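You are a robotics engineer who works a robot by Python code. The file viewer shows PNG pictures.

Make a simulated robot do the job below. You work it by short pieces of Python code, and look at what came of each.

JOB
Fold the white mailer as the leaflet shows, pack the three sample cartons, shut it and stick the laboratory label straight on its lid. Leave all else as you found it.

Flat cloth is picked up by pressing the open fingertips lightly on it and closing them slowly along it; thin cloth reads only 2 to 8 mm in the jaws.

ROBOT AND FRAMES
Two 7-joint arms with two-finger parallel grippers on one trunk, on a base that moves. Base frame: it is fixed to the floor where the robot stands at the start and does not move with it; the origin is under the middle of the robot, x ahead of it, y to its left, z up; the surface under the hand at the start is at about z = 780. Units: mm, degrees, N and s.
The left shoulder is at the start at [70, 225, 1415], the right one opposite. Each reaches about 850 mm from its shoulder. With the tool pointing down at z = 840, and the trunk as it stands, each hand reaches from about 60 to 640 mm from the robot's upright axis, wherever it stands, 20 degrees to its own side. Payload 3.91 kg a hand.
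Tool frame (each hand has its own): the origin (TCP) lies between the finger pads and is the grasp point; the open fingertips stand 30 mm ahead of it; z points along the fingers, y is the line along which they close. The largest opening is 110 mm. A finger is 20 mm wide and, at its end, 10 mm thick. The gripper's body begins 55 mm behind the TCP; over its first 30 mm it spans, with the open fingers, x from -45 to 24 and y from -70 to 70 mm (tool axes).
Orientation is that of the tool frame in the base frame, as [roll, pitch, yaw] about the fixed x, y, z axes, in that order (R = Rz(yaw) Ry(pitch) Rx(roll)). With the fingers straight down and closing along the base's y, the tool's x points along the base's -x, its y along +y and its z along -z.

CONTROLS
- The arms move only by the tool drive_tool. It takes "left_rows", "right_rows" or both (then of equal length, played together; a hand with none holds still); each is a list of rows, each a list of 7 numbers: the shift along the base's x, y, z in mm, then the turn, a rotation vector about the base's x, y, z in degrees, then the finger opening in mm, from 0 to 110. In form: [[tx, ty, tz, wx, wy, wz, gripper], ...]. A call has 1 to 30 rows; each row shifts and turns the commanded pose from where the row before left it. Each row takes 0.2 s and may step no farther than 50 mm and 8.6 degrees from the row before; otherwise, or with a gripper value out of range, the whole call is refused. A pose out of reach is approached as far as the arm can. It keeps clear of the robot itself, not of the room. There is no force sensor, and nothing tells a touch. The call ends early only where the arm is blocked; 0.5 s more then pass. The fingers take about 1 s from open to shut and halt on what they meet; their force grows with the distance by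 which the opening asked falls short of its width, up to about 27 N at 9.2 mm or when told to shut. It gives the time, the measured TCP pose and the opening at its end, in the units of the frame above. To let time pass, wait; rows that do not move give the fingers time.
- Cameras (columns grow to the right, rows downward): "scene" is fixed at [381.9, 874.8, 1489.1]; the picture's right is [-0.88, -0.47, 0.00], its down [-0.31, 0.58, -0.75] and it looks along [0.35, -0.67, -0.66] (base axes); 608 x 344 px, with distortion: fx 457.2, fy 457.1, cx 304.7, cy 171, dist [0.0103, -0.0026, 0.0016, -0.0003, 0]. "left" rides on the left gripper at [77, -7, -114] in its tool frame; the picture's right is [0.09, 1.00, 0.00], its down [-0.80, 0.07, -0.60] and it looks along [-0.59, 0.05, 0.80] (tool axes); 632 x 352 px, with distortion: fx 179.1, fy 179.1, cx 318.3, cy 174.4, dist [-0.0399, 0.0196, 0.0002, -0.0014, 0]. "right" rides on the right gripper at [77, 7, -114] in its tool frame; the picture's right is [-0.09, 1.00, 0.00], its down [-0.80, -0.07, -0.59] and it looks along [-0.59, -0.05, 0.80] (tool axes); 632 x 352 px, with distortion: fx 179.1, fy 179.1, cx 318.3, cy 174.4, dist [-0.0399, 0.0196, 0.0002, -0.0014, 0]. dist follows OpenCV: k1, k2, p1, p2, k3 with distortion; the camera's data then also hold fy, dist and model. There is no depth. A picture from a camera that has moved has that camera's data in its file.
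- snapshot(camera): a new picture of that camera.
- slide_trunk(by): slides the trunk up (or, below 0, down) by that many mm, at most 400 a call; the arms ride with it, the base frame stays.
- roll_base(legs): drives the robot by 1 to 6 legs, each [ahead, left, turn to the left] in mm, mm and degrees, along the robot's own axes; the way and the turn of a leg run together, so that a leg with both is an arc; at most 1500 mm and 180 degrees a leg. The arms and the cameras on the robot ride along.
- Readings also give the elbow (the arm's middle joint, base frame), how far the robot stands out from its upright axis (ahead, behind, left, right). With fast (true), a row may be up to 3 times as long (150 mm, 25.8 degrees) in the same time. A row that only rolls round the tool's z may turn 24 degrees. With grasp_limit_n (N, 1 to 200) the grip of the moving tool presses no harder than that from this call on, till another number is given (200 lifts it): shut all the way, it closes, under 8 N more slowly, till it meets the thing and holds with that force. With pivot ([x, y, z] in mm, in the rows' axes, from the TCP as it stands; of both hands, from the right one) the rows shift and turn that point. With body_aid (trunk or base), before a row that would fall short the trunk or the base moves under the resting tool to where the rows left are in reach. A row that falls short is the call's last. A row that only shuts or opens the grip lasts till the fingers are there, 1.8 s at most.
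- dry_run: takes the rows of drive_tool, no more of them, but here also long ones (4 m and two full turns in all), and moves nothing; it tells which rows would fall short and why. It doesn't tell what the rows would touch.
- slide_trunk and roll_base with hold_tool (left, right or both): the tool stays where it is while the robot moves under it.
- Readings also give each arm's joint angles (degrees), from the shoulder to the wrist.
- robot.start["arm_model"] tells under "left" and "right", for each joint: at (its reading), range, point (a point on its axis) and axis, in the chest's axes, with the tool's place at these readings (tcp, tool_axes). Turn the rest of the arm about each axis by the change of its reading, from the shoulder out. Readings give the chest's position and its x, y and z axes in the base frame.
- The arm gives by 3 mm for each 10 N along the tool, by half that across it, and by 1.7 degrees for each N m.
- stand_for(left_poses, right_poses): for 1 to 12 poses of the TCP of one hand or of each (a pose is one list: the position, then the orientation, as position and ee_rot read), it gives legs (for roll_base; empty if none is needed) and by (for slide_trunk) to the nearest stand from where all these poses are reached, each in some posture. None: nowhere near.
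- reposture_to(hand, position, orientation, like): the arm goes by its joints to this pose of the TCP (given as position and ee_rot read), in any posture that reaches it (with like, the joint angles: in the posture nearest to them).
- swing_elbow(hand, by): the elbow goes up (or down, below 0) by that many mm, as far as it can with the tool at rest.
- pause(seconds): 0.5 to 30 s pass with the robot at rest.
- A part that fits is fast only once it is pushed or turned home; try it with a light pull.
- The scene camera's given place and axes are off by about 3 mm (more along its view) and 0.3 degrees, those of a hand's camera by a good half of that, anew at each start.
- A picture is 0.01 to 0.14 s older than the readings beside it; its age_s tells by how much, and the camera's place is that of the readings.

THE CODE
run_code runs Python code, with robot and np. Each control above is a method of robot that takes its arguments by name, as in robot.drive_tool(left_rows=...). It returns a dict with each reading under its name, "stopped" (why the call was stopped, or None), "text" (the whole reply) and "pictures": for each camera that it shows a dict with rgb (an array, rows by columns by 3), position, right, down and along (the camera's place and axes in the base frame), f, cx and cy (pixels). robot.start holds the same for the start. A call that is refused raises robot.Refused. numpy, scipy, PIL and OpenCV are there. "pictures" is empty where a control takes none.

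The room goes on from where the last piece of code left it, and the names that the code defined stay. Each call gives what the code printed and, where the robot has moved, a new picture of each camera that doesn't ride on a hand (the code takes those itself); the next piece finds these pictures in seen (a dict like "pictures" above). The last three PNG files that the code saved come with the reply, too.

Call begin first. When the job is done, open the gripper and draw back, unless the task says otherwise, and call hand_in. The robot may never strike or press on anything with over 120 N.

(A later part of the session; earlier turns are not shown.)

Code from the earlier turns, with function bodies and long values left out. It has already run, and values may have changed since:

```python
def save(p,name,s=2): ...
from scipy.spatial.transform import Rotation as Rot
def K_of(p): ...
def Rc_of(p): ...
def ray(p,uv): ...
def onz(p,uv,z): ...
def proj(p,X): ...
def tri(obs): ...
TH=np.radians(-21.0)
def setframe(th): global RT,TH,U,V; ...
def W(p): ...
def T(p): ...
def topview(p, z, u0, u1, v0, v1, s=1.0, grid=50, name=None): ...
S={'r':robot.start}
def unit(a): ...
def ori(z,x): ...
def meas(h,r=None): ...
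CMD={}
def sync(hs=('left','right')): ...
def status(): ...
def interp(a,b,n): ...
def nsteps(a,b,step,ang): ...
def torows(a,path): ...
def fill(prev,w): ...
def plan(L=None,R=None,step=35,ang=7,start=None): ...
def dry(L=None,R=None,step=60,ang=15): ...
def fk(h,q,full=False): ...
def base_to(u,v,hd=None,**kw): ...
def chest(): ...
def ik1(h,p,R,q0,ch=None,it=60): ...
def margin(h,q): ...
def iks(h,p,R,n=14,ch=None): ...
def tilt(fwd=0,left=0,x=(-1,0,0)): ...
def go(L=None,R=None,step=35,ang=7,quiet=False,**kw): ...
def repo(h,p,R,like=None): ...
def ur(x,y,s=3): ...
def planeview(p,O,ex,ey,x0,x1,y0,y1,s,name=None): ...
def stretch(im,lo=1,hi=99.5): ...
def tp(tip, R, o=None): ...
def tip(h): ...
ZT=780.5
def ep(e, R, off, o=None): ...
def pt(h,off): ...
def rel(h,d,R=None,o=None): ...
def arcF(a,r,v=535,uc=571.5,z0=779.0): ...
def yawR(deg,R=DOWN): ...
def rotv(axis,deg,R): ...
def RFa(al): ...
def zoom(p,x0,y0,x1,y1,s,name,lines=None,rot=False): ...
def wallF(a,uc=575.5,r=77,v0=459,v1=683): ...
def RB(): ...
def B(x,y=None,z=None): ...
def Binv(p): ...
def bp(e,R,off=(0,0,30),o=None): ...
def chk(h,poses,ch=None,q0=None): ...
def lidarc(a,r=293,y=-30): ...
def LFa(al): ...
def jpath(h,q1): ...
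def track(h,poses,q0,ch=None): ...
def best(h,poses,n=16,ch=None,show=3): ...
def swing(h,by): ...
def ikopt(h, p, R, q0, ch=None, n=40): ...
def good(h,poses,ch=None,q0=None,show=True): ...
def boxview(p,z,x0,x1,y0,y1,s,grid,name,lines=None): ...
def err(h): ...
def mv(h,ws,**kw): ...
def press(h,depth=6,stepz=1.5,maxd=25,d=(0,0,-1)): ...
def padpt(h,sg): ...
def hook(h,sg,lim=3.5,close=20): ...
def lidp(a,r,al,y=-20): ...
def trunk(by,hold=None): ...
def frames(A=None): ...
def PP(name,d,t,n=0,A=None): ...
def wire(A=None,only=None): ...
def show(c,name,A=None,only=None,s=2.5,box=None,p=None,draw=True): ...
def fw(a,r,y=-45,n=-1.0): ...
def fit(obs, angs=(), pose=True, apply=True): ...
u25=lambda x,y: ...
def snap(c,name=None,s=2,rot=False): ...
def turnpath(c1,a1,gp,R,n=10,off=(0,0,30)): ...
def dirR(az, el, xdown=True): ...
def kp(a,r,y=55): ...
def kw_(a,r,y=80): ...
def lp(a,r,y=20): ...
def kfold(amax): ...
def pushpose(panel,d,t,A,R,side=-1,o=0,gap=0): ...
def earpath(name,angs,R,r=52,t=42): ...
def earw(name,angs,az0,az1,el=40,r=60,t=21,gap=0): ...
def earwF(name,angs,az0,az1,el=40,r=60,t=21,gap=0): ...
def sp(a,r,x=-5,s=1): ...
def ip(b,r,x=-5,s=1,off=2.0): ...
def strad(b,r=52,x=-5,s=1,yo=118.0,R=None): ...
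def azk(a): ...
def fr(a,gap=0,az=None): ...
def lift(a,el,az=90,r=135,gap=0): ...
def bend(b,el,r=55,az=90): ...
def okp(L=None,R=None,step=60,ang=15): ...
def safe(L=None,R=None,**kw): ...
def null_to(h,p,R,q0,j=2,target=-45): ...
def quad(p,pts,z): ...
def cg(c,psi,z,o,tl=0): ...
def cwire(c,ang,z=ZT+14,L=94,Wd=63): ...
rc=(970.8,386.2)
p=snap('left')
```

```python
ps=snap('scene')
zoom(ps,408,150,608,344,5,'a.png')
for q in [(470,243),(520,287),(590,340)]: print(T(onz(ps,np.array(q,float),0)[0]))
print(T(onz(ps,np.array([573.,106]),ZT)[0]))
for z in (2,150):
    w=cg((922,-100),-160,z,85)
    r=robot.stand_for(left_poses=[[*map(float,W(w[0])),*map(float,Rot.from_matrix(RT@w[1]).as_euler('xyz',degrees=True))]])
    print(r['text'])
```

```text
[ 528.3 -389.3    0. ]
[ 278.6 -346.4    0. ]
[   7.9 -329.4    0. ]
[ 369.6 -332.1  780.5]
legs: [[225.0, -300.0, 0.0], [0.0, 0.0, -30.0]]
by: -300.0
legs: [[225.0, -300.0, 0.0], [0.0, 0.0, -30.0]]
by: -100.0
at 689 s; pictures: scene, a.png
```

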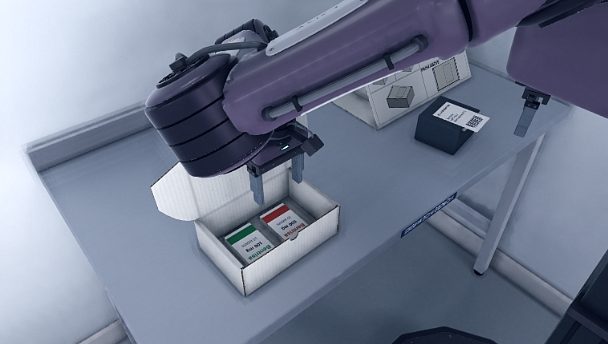

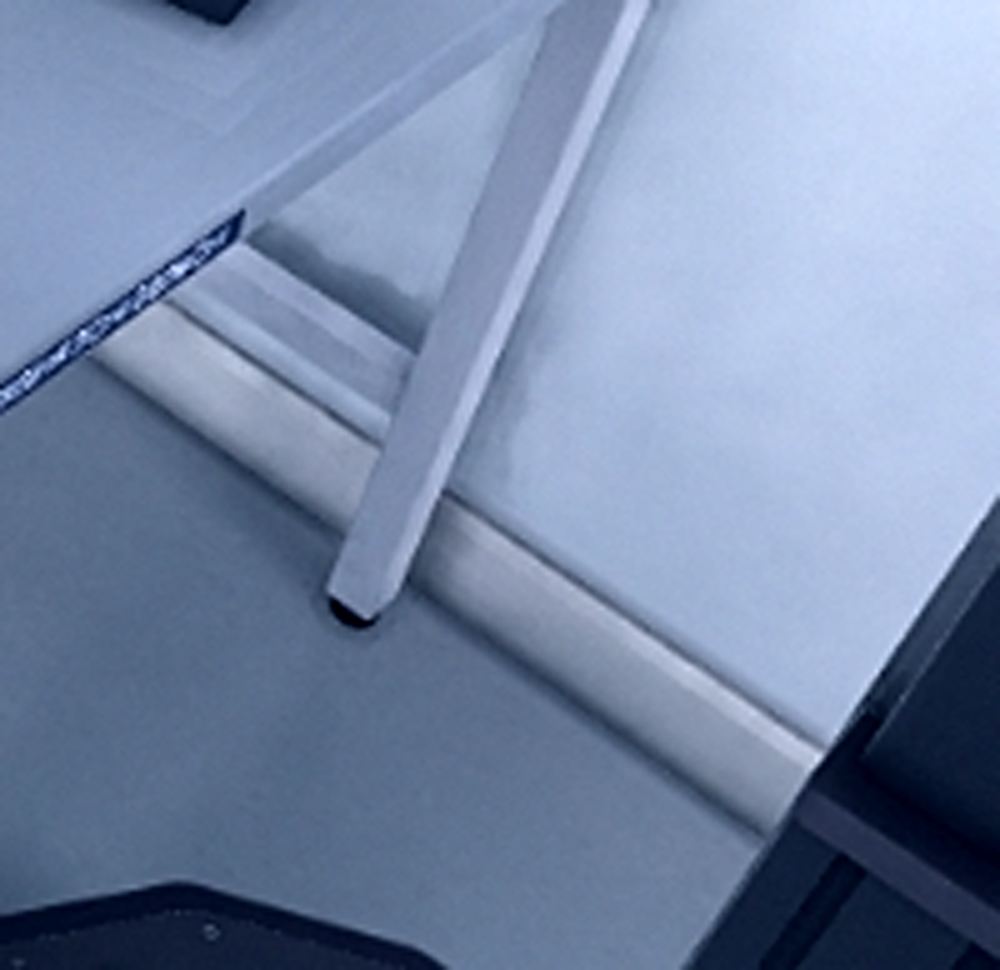

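```python
c0,C0=chest(); print(c0,C0)
def chat(u,v,hd,z=1400):
    return np.array([u+2,v,z]), Rot.from_euler('z',hd,degrees=True).as_matrix()
def segd(a,b,c,d):
    A=np.linspace(a,b,25); Bq=np.linspace(c,d,40); return np.linalg.norm(A[:,None]-Bq[None],axis=2).min()
LT=(np.array([802,165,1044.]),np.array([802,-260,1044.]))
for st in [(360,110,-40,1400),(360,100,-45,1400),(365,120,-55,1400),(360,110,-40,1350)]:
    ch=chat(*st); q=np.array([55.8, 60.9, -79.8, 86.0, -68.4, -14.5, 30.8]); print(st)
    for w in [cg((900,300),-120,130,85),cg((920,100),-150,130,85),cg((922,-100),-160,130,85),cg((922,-100),-160,2,85)]:
        q,ok=ik1('left',w[0],w[1],q,ch); P,Rt,pts,axs=fk('left',q,True); pts=pts@ch[1].T+ch[0]
        print('  ',ok,np.round(q),'elb',np.round(pts[3]),'wr',np.round(pts[5]),'clear',round(min(segd(pts[3],pts[5],*LT),segd(pts[1],pts[3],*LT))))
```

```text
[ 129.8  350.7 1398.7] [[ 1. -0.  0.]
 [ 0.  1.  0.]
 [-0. -0.  1.]]
(360, 110, -40, 1400)
   True [ 43.  91. -84. 101. -49.  -6.  17.] elb [ 758.  463. 1392.] wr [ 900.  300. 1131.] clear 188
   True [ 51.  61. -75.  88. -70. -17.   1.] elb [ 819.  349. 1304.] wr [ 920.  100. 1131.] clear 146
   True [ 63.  24. -78.  51. -75. -19.  -8.] elb [ 819.  157. 1279.] wr [ 922. -100. 1131.] clear 148
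   True [ 54.   2. -50.   3. -49. -32. -54.] elb [ 747.   76. 1235.] wr [ 922. -100. 1003.] clear 71
(360, 100, -45, 1400)
   True [ 38.  99. -87. 102. -41.  -3.  18.] elb [ 769.  434. 1421.] wr [ 900.  300. 1131.] clear 188
   True [ 46.  70. -73.  93. -66. -15.   2.] elb [ 826.  344. 1322.] wr [ 920.  100. 1131.] clear 146
   True [ 59.  35. -74.  62. -76. -20.  -5.] elb [ 836.  164. 1275.] wr [ 922. -100. 1131.] clear 148
   True [ 53.  19. -79.  30. -58. -14. -22.] elb [ 789.  104. 1228.] wr [ 922. -100. 1003.] clear 82
(365, 120, -55, 1400)
   True [ 33. 107. -96. 107. -28.  -0.  23.] elb [ 805.  395. 1458.] wr [ 900.  300. 1131.] clear 188
   True [ 39.  83. -73. 100. -57. -11.   8.] elb [ 854.  331. 1360.] wr [ 920.  100. 1131.] clear 146
   True [ 53.  48. -69.  71. -75. -20.   1.] elb [ 862.  170. 1278.] wr [ 922. -100. 1131.] clear 148
   True [ 47.  34. -74.  45. -57. -16. -14.] elb [ 824.  124. 1228.] wr [ 922. -100. 1003.] clear 94
(360, 110, -40, 1350)
   True [ 47.  97. -81. 107. -56.  -4.  19.] elb [ 741.  477. 1365.] wr [ 900.  300. 1130.] clear 188
   True [ 54.  64. -71.  94. -77. -16.   5.] elb [ 820.  360. 1270.] wr [ 920.  100. 1131.] clear 146
   True [ 67.  27. -75.  58. -82. -19.  -3.] elb [ 829.  167. 1247.] wr [ 922. -100. 1131.] clear 148
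   True [ 59.  15. -81.  33. -64. -16. -19.] elb [ 789.  122. 1200.] wr [ 922. -100. 1003.] clear 76
at 689 s; pictures: none, as the robot has not moved
```

```python
x,y,hh=S['r']['robot x, y, heading']; bu,bv=T([x,y,0])[:2]
safe(R=[(np.array([bu+150,bv-280,880.]),yawR(20),20)])
safe(L=[(np.array([520,600,960.]),yawR(-20),85)],quiet=True)
base_to(126,120)
status()
print(S['r']['stands out'])
```

```text
DRY: right hand would fall short: row 1, 2 (row 1: the arm would meet the robot's body; short by 34.0 mm and 1.0 degrees; another posture of the arm reaches the last pose; with body_aid the robot looks for a place from which the rows are in reach)
Traceback (most recent call last):
  File "code140", line 2, in <module>
    safe(R=[(np.array([bu+150,bv-280,880.]),yawR(20),20)])
    ~~~~^^^^^^^^^^^^^^^^^^^^^^^^^^^^^^^^^^^^^^^^^^^^^^^^^^
  File "code118", line 9, in safe
    if not okp(L,R): raise RuntimeError('dry run failed, not moved')
                     ^^^^^^^^^^^^^^^^^^^^^^^^^^^^^^^^^^^^^^^^^^^^^^^
RuntimeError: dry run failed, not moved
at 689 s; pictures: scene
```

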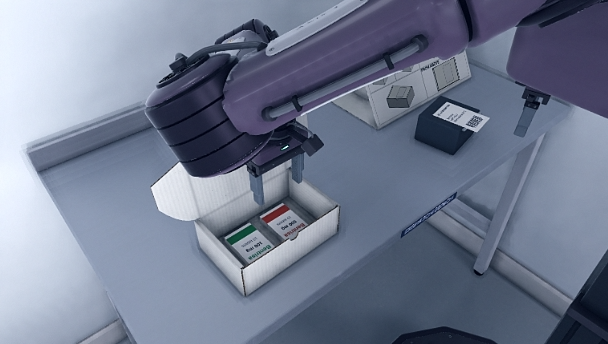

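```python
p0,R0,_=CMD['right']
for d in ([0,0,-70],[0,-30,-70],[30,-30,-70],[0,-60,0]):
    print(d,okp(R=[(p0+d,R0,20)]))
for pp,psi in ((np.array([bu+170,bv-270,880.]),20),(np.array([bu+170,bv-270,880.]),50)):
    sols=iks('right',pp,yawR(psi),n=30)
    print(psi)
    for m,q in sols[:10]: print(round(m),np.round(q), np.round(fk('right',q,True)[2][3]))
```

```text
DRY: right hand would fall short: row 1, 2 (row 1: the arm would meet the robot's body; short by 11.0 mm and 0.0 degrees; another posture of the arm reaches the last pose; with body_aid the robot looks for a place from which the rows are in reach)
[0, 0, -70] False
DRY: right hand would fall short: row 1, 2 (row 1: the arm would meet the robot's body; short by 19.0 mm and 0.0 degrees; another posture of the arm reaches the last pose; with body_aid the robot looks for a place from which the rows are in reach)
[0, -30, -70] False
DRY: right hand would fall short: row 1, 2 (row 1: the arm would meet the robot's body; short by 8.0 mm and 0.0 degrees; another posture of the arm reaches the last pose; with body_aid the robot looks for a place from which the rows are in reach)
[30, -30, -70] False
[0, -60, 0] True
20
21 [-45.  54.  -9. 122. -46. -51.  68.] [ -46. -466. -141.]
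21 [ 25.  77. -91. 123. -32. -41.  93.] [ 102. -513.  -79.]
21 [ 21.  77. -87. 123. -33. -42.  92.] [  97. -513.  -80.]
17 [-49.  41.   0. 122. -50. -55.  57.] [ -91. -422. -164.]
17 [-49.  39.   1. 122. -50. -56.  56.] [ -96. -415. -167.]
16 [-50.  29.   7. 122. -51. -59.  46.] [-122. -373. -182.]
15 [-51.  16.  13. 122. -50. -64.  31.] [-144. -311. -197.]
15 [-51.   7.  16. 122. -46. -67.  19.] [-151. -268. -203.]
15 [-51.  12.  14. 122. -49. -65.  26.] [-148. -292. -200.]
15 [-51.   1.  17. 123. -41. -69.   9.] [-154. -236. -205.]
50
21 [-39.  62. -18. 123. -43. -48.  45.] [ -10. -488. -124.]
21 [ 25.  77. -92. 123. -32. -41.  63.] [ 103. -513.  -78.]
21 [  34.   77. -101.  123.  -31.  -41.   65.] [ 112. -513.  -75.]
19 [-47.  48.  -5. 122. -48. -53.  34.] [ -67. -449. -151.]
18 [-48.  45.  -2. 122. -49. -54.  30.] [ -79. -436. -158.]
17 [-49.  39.   1. 122. -50. -56.  26.] [ -96. -416. -167.]
16 [-50.  35.   4. 122. -51. -57.  22.] [-107. -399. -174.]
16 [-50.  26.   8. 122. -51. -60.  13.] [-127. -361. -186.]
16 [-50.  26.   8. 122. -51. -60.  13.] [-127. -361. -186.]
15 [-51.   1.  17. 123. -41. -69. -21.] [-154. -236. -205.]
at 689 s; pictures: scene
```

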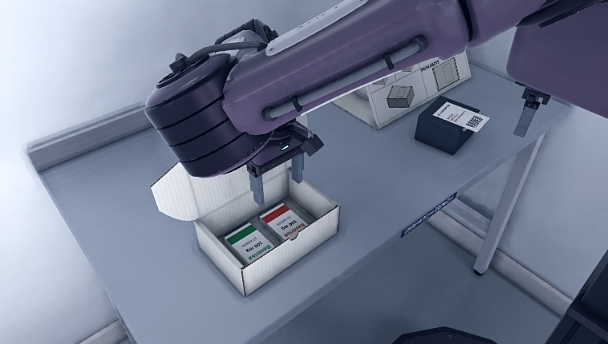

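```python
qt=[-51,7,16,122,-46,-67,19]; jpath('right',qt)
repo('right',np.array([bu+170,bv-270,880.]),yawR(20),like=qt)
go(R=[(None,None,20)],quiet=True)
```

```text
[[ 338.3   75.9  931.3   -6.8  169.4 1181.9]
 [ 344.4   63.7  918.1  -10.7  155.  1183.1]
 [ 347.8   57.9  904.1  -14.   140.5 1184.8]
 [ 345.9   57.7  889.2  -16.9  126.  1187.1]
 [ 336.8   61.4  873.9  -19.1  111.5 1189.9]
 [ 318.8   67.   859.4  -20.9   97.  1193.2]
 [ 291.4   72.4  847.5  -22.    82.6 1196.9]]
left p [545.4 579.4 926.4] err [ 1.4 -0.1  0.9] rot [ 0.   0.1 -0.1] z [-0.0, 0.0, -1.0] x [-1.0, 0.0, 0.0] o 79.7 
   q [47.2, 48.6, -72.1, 94.6, -75.3, -28.0, 127.5] elb [ 358.4  792.8 1259.8]
right p [297.3  76.1 880.4] err [ 0.7 -0.1  0.4] rot [-0.1 -0.  -0.1] z [0.0, -0.0, -1.0] x [-0.94, -0.34, 0.0] o 89.9 
   q [-52.0, 7.3, 15.6, 123.2, -45.0, -66.1, 18.7] elb [ -21.9   80.6 1199.7]
t 691.6 stopped None chest [ 129.6  350.2 1398.8]
at 693 s; pictures: scene
```

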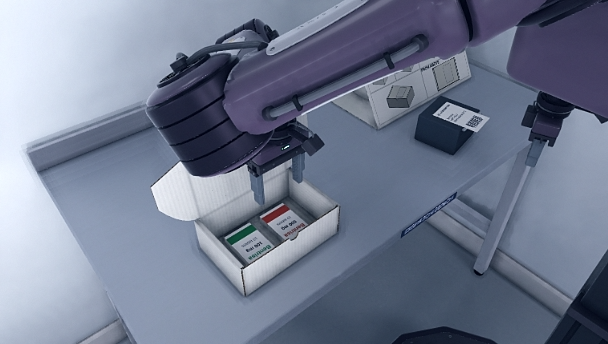

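```python
safe(L=[(np.array([540,560,970.]),yawR(-40),85)],quiet=True)
base_to(126,110)
safe(L=[(np.array([560,320,970.]),yawR(-70),85)],quiet=True)
base_to(126,110,hd=np.degrees(TH)-50,hold_tool='left')
status()
base_to(270,110,hd=np.degrees(TH)-50)
status()
ps=snap('scene'); zoom(ps,358,100,608,344,4,'a.png')
pr=show('right','c.png',draw=False)
```

```text
base [126. 113.] -20.9 None
base [125.2 107.4] -72.4 None
left p [564.9 313.2 969.5] err [0. 0. 0.] rot [0. 0. 0.] z [-0.0, -0.0, -1.0] x [-0.32, 0.95, 0.0] o 84.8 
   q [49.4, 119.8, -110.7, 124.6, -31.4, -10.7, 64.4] elb [ 490.8  446.2 1478.5]
right p [  17.2 -193.   880.3] err [0. 0. 0.] rot [0. 0. 0.] z [-0.0, 0.0, -1.0] x [-0.85, 0.52, 0.0] o 19.6 
   q [-51.4, 6.6, 15.9, 123.1, -46.0, -66.9, 18.9] elb [-178.8   58.2 1197.5]
t 705.9 stopped None chest [ 127.9  110.8 1397.2]
base [264.3 117.3] -70.9 None
left p [705.1 328.  969.2] err [0. 0. 0.] rot [0. 0. 0.] z [-0.0, 0.0, -1.0] x [-0.34, 0.94, 0.0] o 84.8 
   q [49.4, 119.7, -110.7, 124.5, -31.4, -10.7, 64.4] elb [ 625.2  460.1 1478.1]
right p [ 171.6 -189.9  881. ] err [0. 0. 0.] rot [0. 0. 0.] z [-0.0, -0.0, -1.0] x [-0.87, 0.5, 0.0] o 19.6 
   q [-51.4, 6.6, 15.9, 123.2, -46.0, -66.9, 18.9] elb [ -29.4   56.5 1197.5]
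t 707.7 stopped None chest [ 273.1  114.3 1396.3]
at 708 s; pictures: scene, a.png, c.png
```

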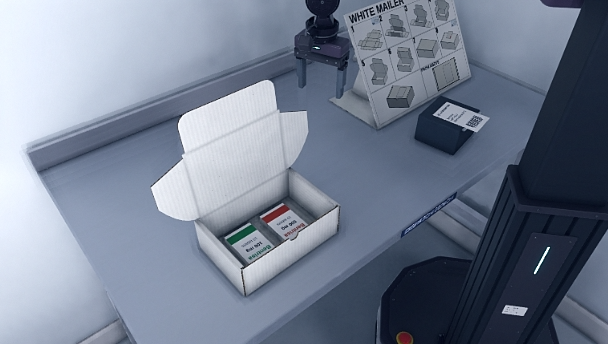

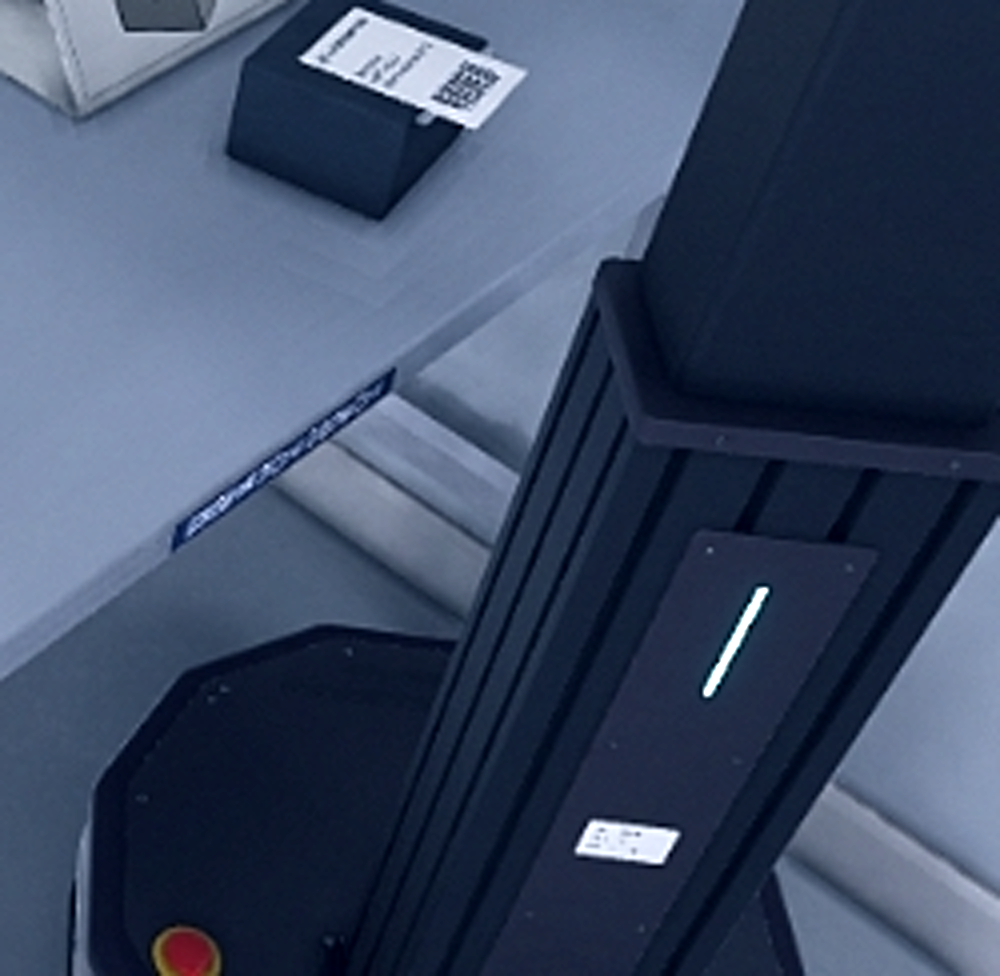

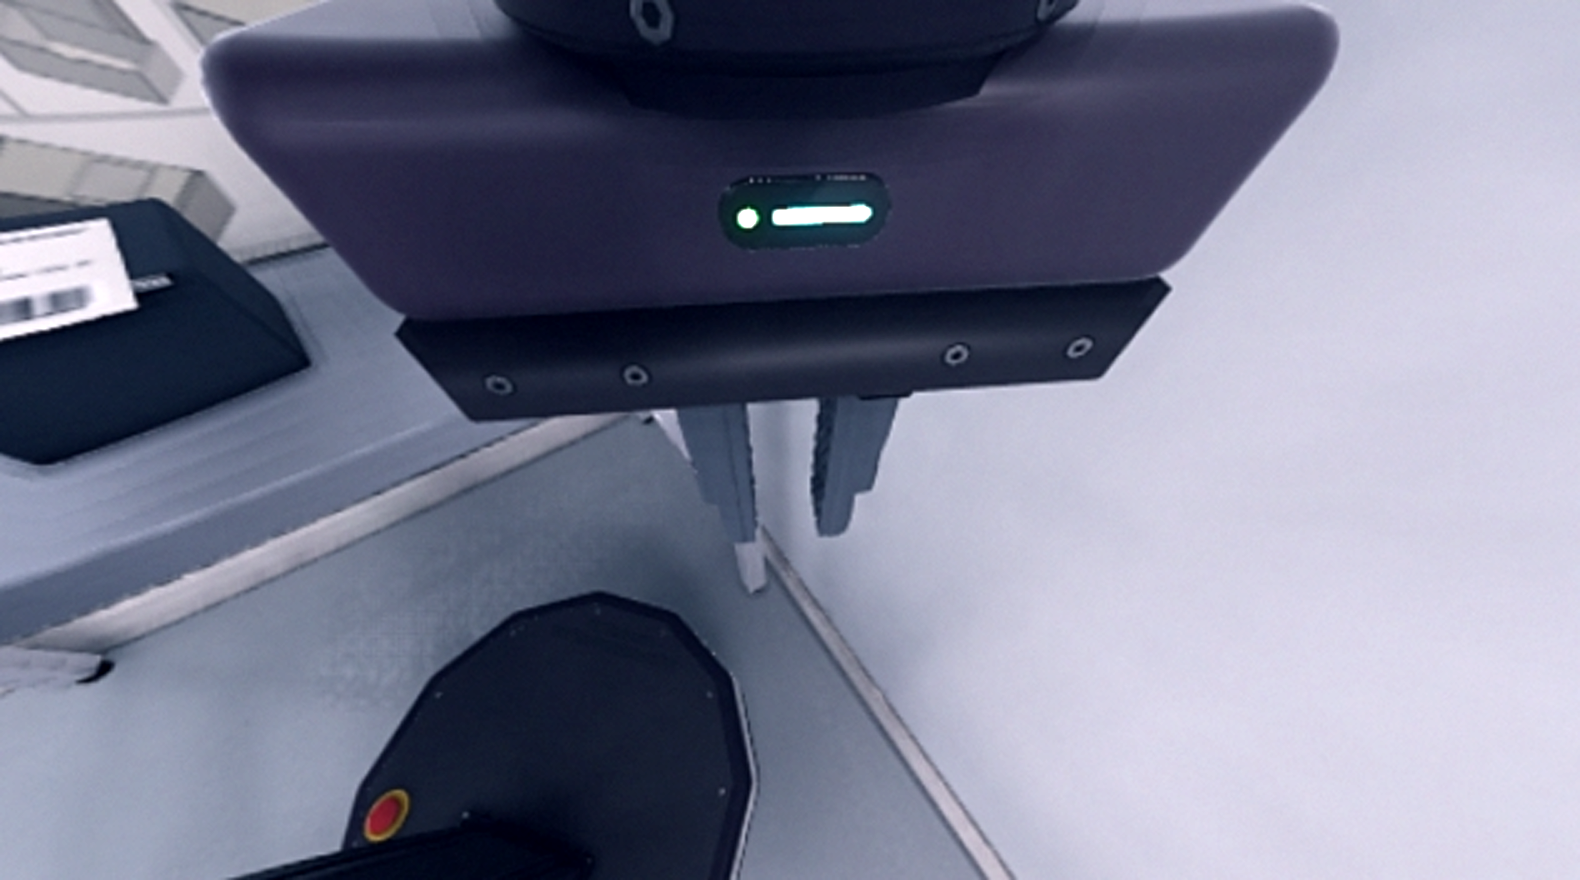

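```python
x,y,hh=S['r']['robot x, y, heading']; hr=np.radians(hh); Mr=np.array([[np.cos(hr),np.sin(hr)],[-np.sin(hr),np.cos(hr)]])
zz=lambda a,b: np.array([358+(a+.5)/4-.5,100+(b+.5)/4-.5])
for z in (750,800,850,900,950,1000):
    P=[onz(ps,zz(*q),z)[0] for q in [(600,262),(638,435),(815,440)]]
    print(z,[np.round(Mr@(p[:2]-[x,y])) for p in P],'u of front-left',round(T(P[0])[0]))
```

```text
750 [array([155.,   3.]), array([2., 8.]), array([ 14., -89.])] u of front-left 366
800 [array([92., 27.]), array([-51.,  33.]), array([-40., -58.])] u of front-left 344
850 [array([28., 52.]), array([-104.,   57.]), array([-94., -27.])] u of front-left 322
900 [array([-35.,  77.]), array([-157.,   82.]), array([-148.,    4.])] u of front-left 300
950 [array([-99., 102.]), array([-210.,  106.]), array([-202.,   35.])] u of front-left 279
1000 [array([-162.,  127.]), array([-263.,  130.]), array([-255.,   66.])] u of front-left 257
at 708 s; pictures: none, as the robot has not moved
```

```python
base_to(332,88,hd=np.degrees(TH)-50)
status()
ws=[cg((900,300),-110,150,85),cg((930,200),-130,150,85)]
safe(L=ws,step=25)
p=show('left','b.png',draw=False)
```

```text
base [338.8  83.2] -70.8 None
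left p [775.7 297.1 969.6] err [0. 0. 0.] rot [0. 0. 0.] z [-0.0, -0.0, -1.0] x [-0.34, 0.94, 0.0] o 84.8 
   q [49.5, 119.7, -110.6, 124.5, -31.5, -10.6, 64.5] elb [ 694.1  429.7 1478.4]
right p [ 238.6 -220.1  879.5] err [0. 0. 0.] rot [0. 0. 0.] z [-0.01, 0.0, -1.0] x [-0.86, 0.5, 0.01] o 19.6 
   q [-51.3, 6.6, 15.9, 123.1, -46.1, -67.0, 18.9] elb [  38.6   26.3 1195.9]
t 709.4 stopped None chest [ 342.5   83.9 1395.8]
left p [927.7 199.  960.3] err [-2.3 -1.  -0.2] rot [ 0.2 -0.1  0. ] z [0.0, 0.0, -1.0] x [0.64, 0.77, 0.0] o 84.8 
   q [46.7, 95.5, -84.8, 99.4, -51.7, -2.2, 13.4] elb [ 780.4  371.7 1405.6]
right p [ 236.9 -221.3  879.8] err [-1.7 -1.2  0.3] rot [-0.1 -0.1  0. ] z [-0.0, 0.0, -1.0] x [-0.86, 0.5, 0.0] o 19.6 
   q [-51.4, 6.6, 16.0, 123.1, -46.1, -66.9, 18.9] elb [  38.7   28.2 1195.4]
t 712.0 stopped None chest [ 341.6   84.  1396.1]
at 712 s; pictures: scene, b.png
```

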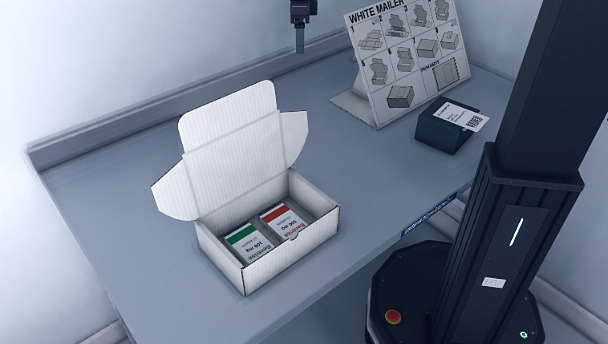

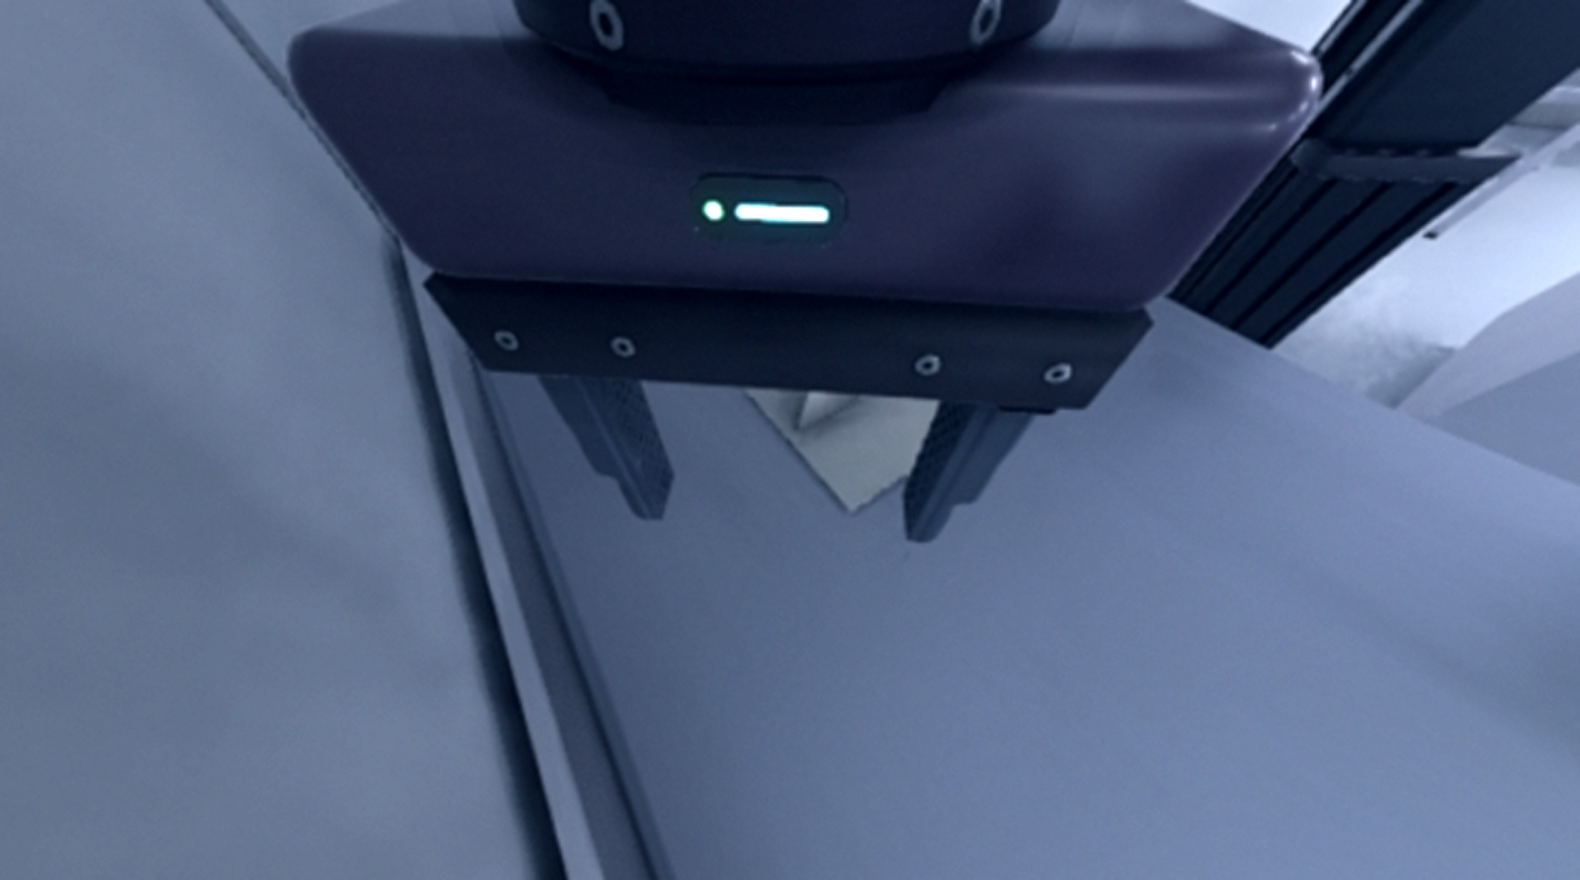

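```python
ws=[cg((932,50),-150,140,85),cg((930,-85),-160,110,85)]
safe(L=ws,step=20)
p=show('left','b.png',draw=False)
```

```text
left p [927.4 -84.5 921.1] err [-2.6  0.5  0.6] rot [ 0.1  0.3 -0.1] z [-0.0, 0.0, -1.0] x [0.94, 0.34, -0.0] o 84.8 
   q [60.5, 48.2, -83.1, 68.7, -68.3, -12.1, -3.2] elb [ 837.   168.2 1291.3]
right p [ 236.4 -221.3  880. ] err [-2.2 -1.2  0.5] rot [-0.1 -0.1  0. ] z [-0.0, 0.0, -1.0] x [-0.86, 0.5, 0.0] o 19.6 
   q [-51.8, 6.9, 15.8, 123.3, -45.6, -66.6, 18.9] elb [  37.3   25.7 1198.7]
t 715.6 stopped None chest [ 341.7   82.3 1395.5]
at 716 s; pictures: scene, b.png
```

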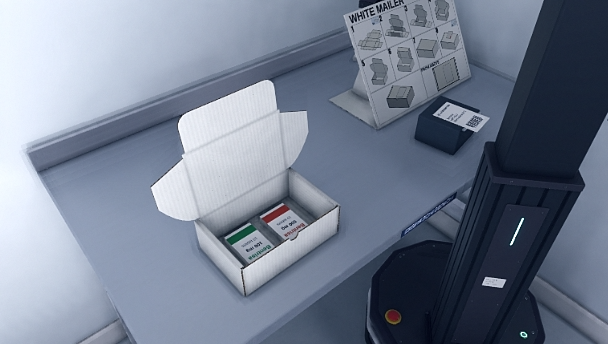

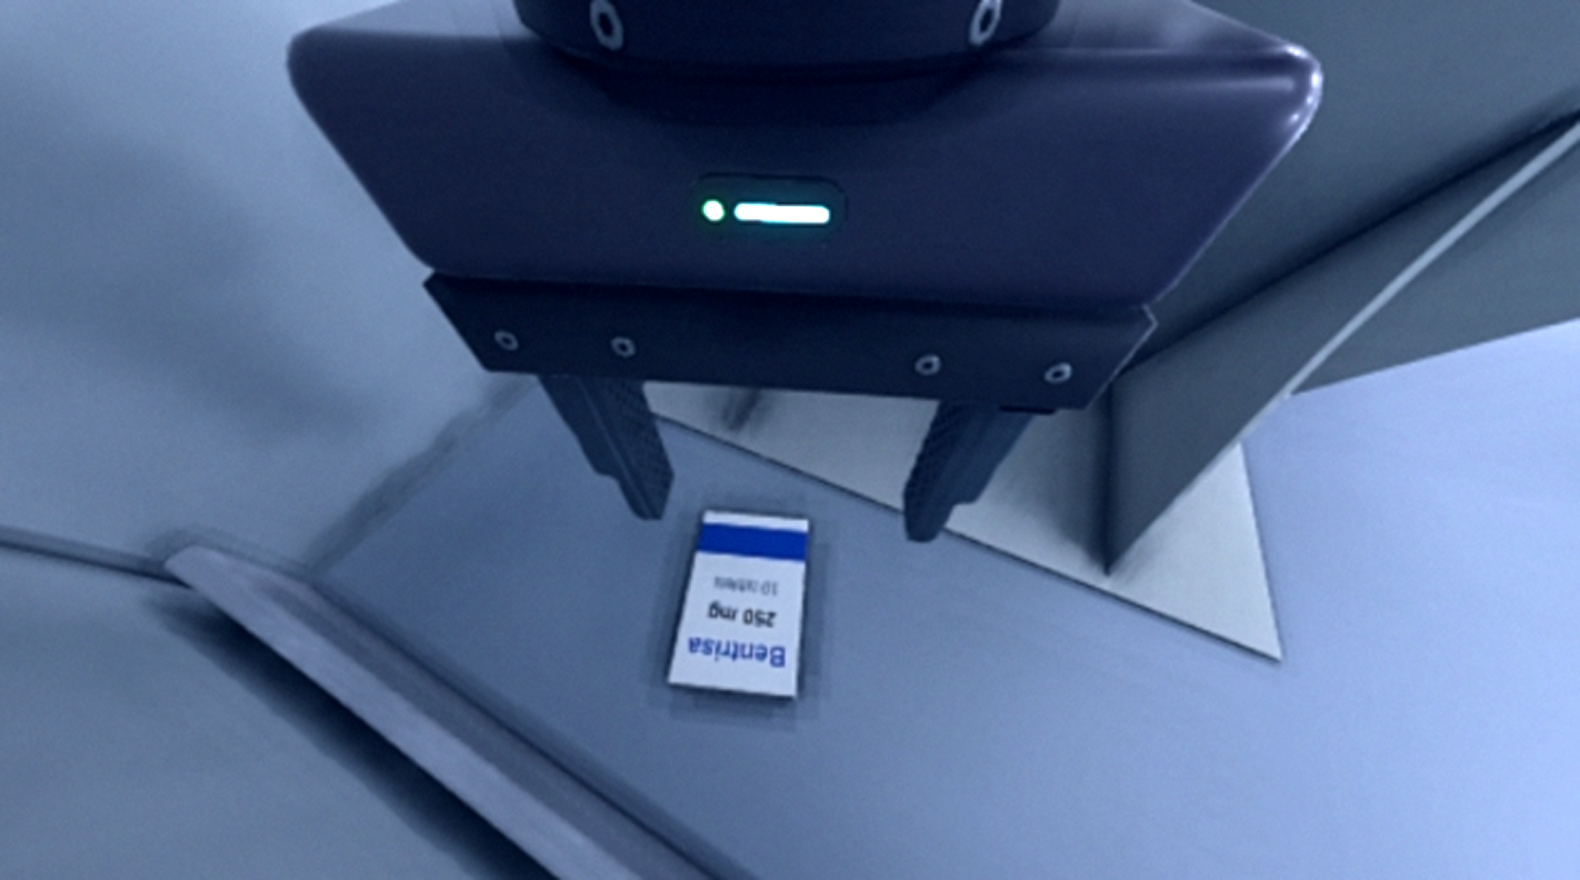

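```python
Xb=quad(p,[(705,510),(809,519),(796,696),(669,683)],ZT+14)
bc=Xb.mean(0)[:2]; e=(Xb[2]+Xb[3]-Xb[0]-Xb[1]); ba=np.degrees(np.arctan2(e[1],e[0])); print(bc,ba)
ch=chest()
for tl in (0,10,-10):
    q=np.array(S['r']['left_joint angles'])
    for z in (80,50,25,2):
        w=cg(bc,ba-180,z,85,tl); q,ok=ik1('left',w[0],w[1],q); P,Rt,pts,axs=fk('left',q,True); pts=pts@ch[1].T+ch[0]
    print(tl,ok,np.round(q),'elb',np.round(pts[3]),'wr',np.round(pts[5]),'clear',round(segd(pts[3],pts[5],*LT)))
```

```text
c [ 935.2 -103.8  794.5] len [63.0, 94.0, 61.6, 94.5] dir [109.6, 19.2, -70.0, -160.0]
[ 935.2 -103.8] 19.613549890056106
0 True [ 55.  29. -88.  35. -56.  -5. -16.] elb [ 796.   87. 1239.] wr [ 935. -104. 1003.] clear 94
10 True [ 54.  31. -90.  45. -53. -18.  -9.] elb [ 800.   97. 1239.] wr [ 899. -116.  999.] clear 73
-10 True [  57.   17. -110.   11.  -54.   29.  -15.] elb [ 764.   35. 1232.] wr [971. -91. 999.] clear 97
at 716 s; pictures: none, as the robot has not moved
```

```python
def clr():
    ch=chest(); P,Rt,pts,axs=fk('left',np.array(S['r']['left_joint angles']),True); pts=pts@ch[1].T+ch[0]; return segd(pts[3],pts[5],*LT)
for z in (60,30,2):
    safe(L=[cg(bc,ba-180,z,85)],step=12,quiet=True); print(z,tip('left'),round(clr()))
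    assert clr()>75
go(L=[cg(bc,ba-180,2,0)],grasp_limit_n=10)
zb_=tip('left')[2]-ZT
safe(L=[cg(bc,ba-180,50,0),cg(bc,ba-180,110,0)],step=15)
p=show('left','b.png',draw=False)
```

```text
60 [ 931.1 -104.3  840.7] 122
30 [ 932.5 -102.7  810.2] 108
2 [ 933.  -104.3  782.9] 93
left p [ 933.7 -104.6  813.8] err [-1.5 -0.9  1.3] rot [ 0.1  0.  -0.2] z [-0.0, 0.0, -1.0] x [0.94, 0.33, -0.0] o 60.7 
   q [54.4, 30.0, -87.5, 37.5, -55.9, -6.0, -15.8] elb [ 797.2   92.6 1239.7]
right p [ 236.5 -220.9  879.9] err [-2.1 -0.8  0.4] rot [ 0.  -0.1 -0.1] z [-0.0, 0.0, -1.0] x [-0.86, 0.5, 0.0] o 19.6 
   q [-51.7, 6.9, 15.8, 123.3, -45.6, -66.7, 18.9] elb [  37.3   25.7 1198.7]
t 721.8 stopped None chest [ 341.5   81.9 1395.5]
left p [ 933.9 -104.2  922.1] err [-1.4 -0.4  1.6] rot [ 0.  -0.1 -0. ] z [0.0, 0.0, -1.0] x [0.94, 0.34, 0.0] o 60.6 
   q [62.4, 44.6, -84.3, 63.8, -68.5, -11.2, -4.4] elb [ 838.3  146.  1293.2]
right p [ 236.5 -220.7  879.9] err [-2.1 -0.6  0.4] rot [-0.1 -0.1 -0.1] z [-0.0, 0.0, -1.0] x [-0.86, 0.5, 0.0] o 19.6 
   q [-51.7, 6.7, 15.9, 123.4, -45.9, -66.8, 18.9] elb [  36.5   28.  1197.5]
t 723.9 stopped None chest [ 341.    82.7 1396.8]
at 724 s; pictures: scene, b.png
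```

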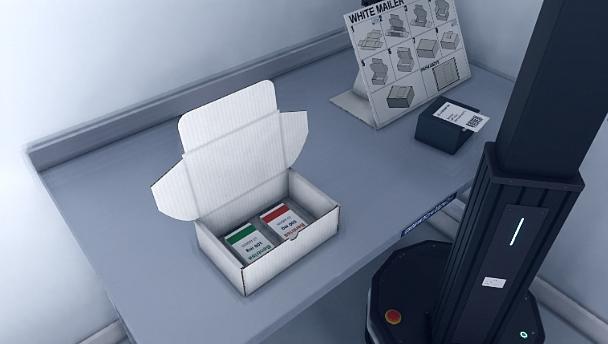

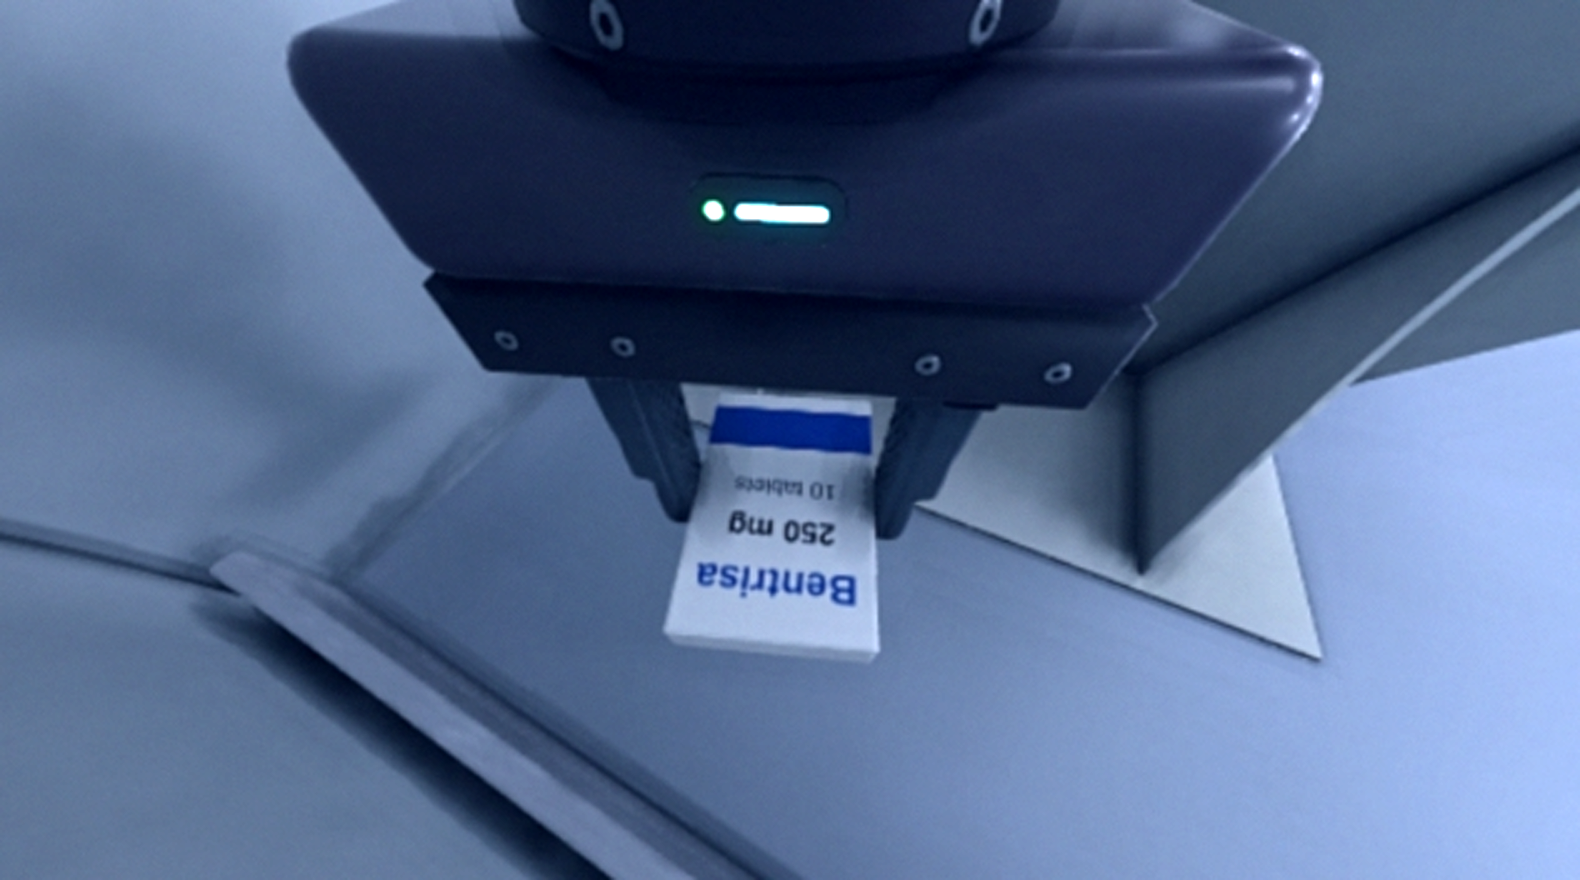

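```python
safe(L=[cg((932,50),-150,140,0),cg((930,200),-130,150,0),cg((900,290),-110,150,0),cg((790,295),-90,150,0)],step=25)
base_to(110,110,hd=np.degrees(TH)-50)
base_to(110,110,hold_tool='left')
status()
```

```text
left p [785.2 295.3 962.6] err [-4.8  0.3  2.1] rot [-0.  -0.  -0.1] z [0.0, -0.0, -1.0] x [0.0, 1.0, 0.0] o 60.6 
   q [44.6, 116.1, -107.3, 121.7, -29.0, -9.6, 46.4] elb [ 714.8  419.2 1477.3]
right p [ 237.5 -219.   879.6] err [-1.2  1.1  0.1] rot [-0.1 -0.1 -0.1] z [-0.0, 0.0, -1.0] x [-0.86, 0.5, 0.0] o 19.6 
   q [-51.4, 7.2, 15.6, 122.9, -45.6, -66.7, 19.1] elb [  35.8   26.3 1196.9]
t 729.5 stopped None chest [ 339.    84.2 1398.8]
base [111.5 112.1] -71.0 None
base [111.2 107.7] -21.2 None
left p [558.6 322.8 962.4] err [0. 0. 0.] rot [0. 0. 0.] z [0.0, 0.0, -1.0] x [-0.0, 1.0, 0.0] o 60.6 
   q [63.5, 46.0, -86.0, 93.6, -75.4, -19.2, 44.7] elb [ 376.4  535.  1298.4]
right p [ 279.1 -165.6  880.9] err [0. 0. 0.] rot [0. 0. 0.] z [-0.0, -0.0, -1.0] x [-0.94, -0.34, 0.0] o 19.6 
   q [-51.7, 6.9, 15.8, 123.3, -46.0, -66.7, 19.2] elb [ -39.8 -159.8 1196.7]
t 739.4 stopped None chest [ 113.1  108.5 1396.6]
at 739 s; pictures: scene
```

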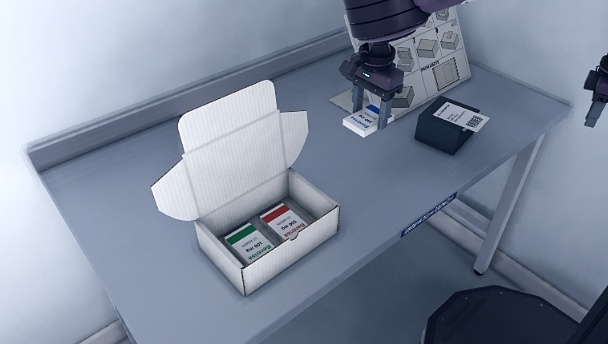

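```python
safe(L=[cg((495,323),-90,140,0)],quiet=True)
base_to(115,390)
safe(L=[bp((-3,-1,105),yawR(-90),o=0)],step=20)
pl=show('left','b.png',only=['base','F','K','IL','IR','SL','SR'])
```

```text
base [110.6 389.7] -20.5 None
left p [542.6 606.5 915.9] err [ 1.6 -2.   0.4] rot [0.2 0.2 0.2] z [-0.0, 0.0, -1.0] x [-0.0, 1.0, 0.0] o 60.6 
   q [58.1, 45.2, -87.5, 91.1, -69.2, -22.3, 41.0] elb [ 368.7  817.6 1280.5]
right p [281.3 118.3 880.1] err [-0.9 -1.6 -0.7] rot [ 0.1  0.  -0. ] z [-0.0, -0.0, -1.0] x [-0.94, -0.34, 0.0] o 19.6 
   q [-51.6, 6.9, 15.8, 123.3, -46.0, -66.7, 19.2] elb [ -36.6  125.4 1197.2]
t 744.7 stopped None chest [ 113.6  392.  1396.3]
at 745 s; pictures: scene, b.png
```

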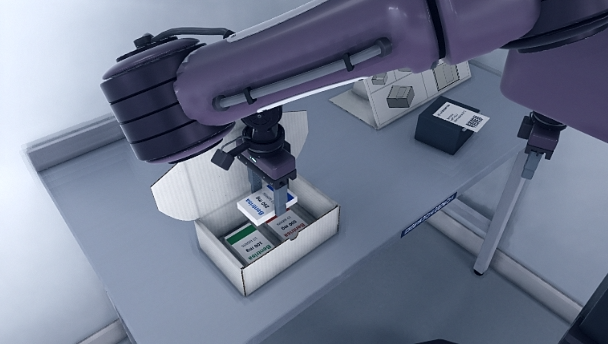

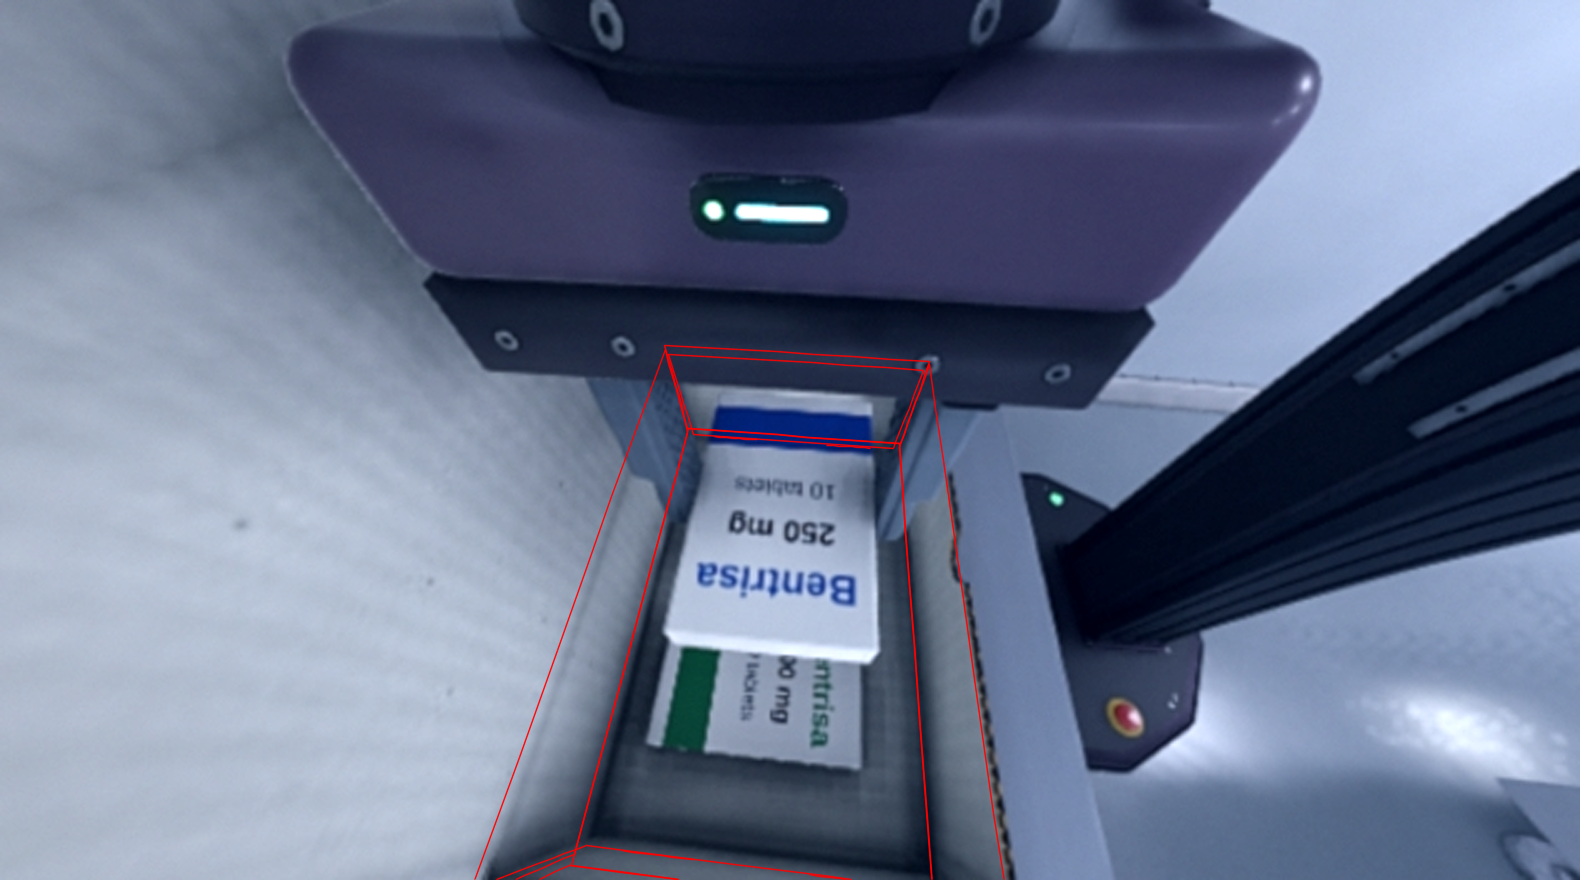

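```python
safe(L=[bp((-2,1,36),yawR(-90),o=0)],step=15,quiet=True)
go(L=[bp((-2,1,20),yawR(-90),o=0)],step=5,quiet=True)
print(Binv(tip('left')))
go(L=[bp((-2,1,20),yawR(-90),o=72)]*2+[bp((-2,1,60),yawR(-90),o=72),bp((-15,0,120),yawR(-90),o=80)],step=15,quiet=True)
safe(L=[bp((-50,0,150),yawR(-45),o=100),bp((-40,0,160),yawR(0),o=105)])
pl=show('left','b.png',draw=False)
```

```text
[-3.9  1.5 20.4]
left p [503.4 609.5 971. ] err [-0.6 -0.   0.5] rot [-0.1  0.2  0.5] z [-0.0, -0.0, -1.0] x [-1.0, -0.01, 0.0] o 104.8 
   q [62.2, 52.7, -87.4, 106.9, -75.5, -21.3, 141.0] elb [ 354.6  844.8 1307.7]
right p [281.2 118.5 880.1] err [-0.9 -1.4 -0.7] rot [ 0.1  0.  -0. ] z [-0.0, -0.0, -1.0] x [-0.94, -0.34, 0.0] o 19.6 
   q [-51.6, 6.8, 15.9, 123.4, -46.2, -66.8, 19.3] elb [ -38.6  122.1 1196.7]
t 753.0 stopped None chest [ 113.2  392.2 1395.9]
at 753 s; pictures: scene, b.png
```

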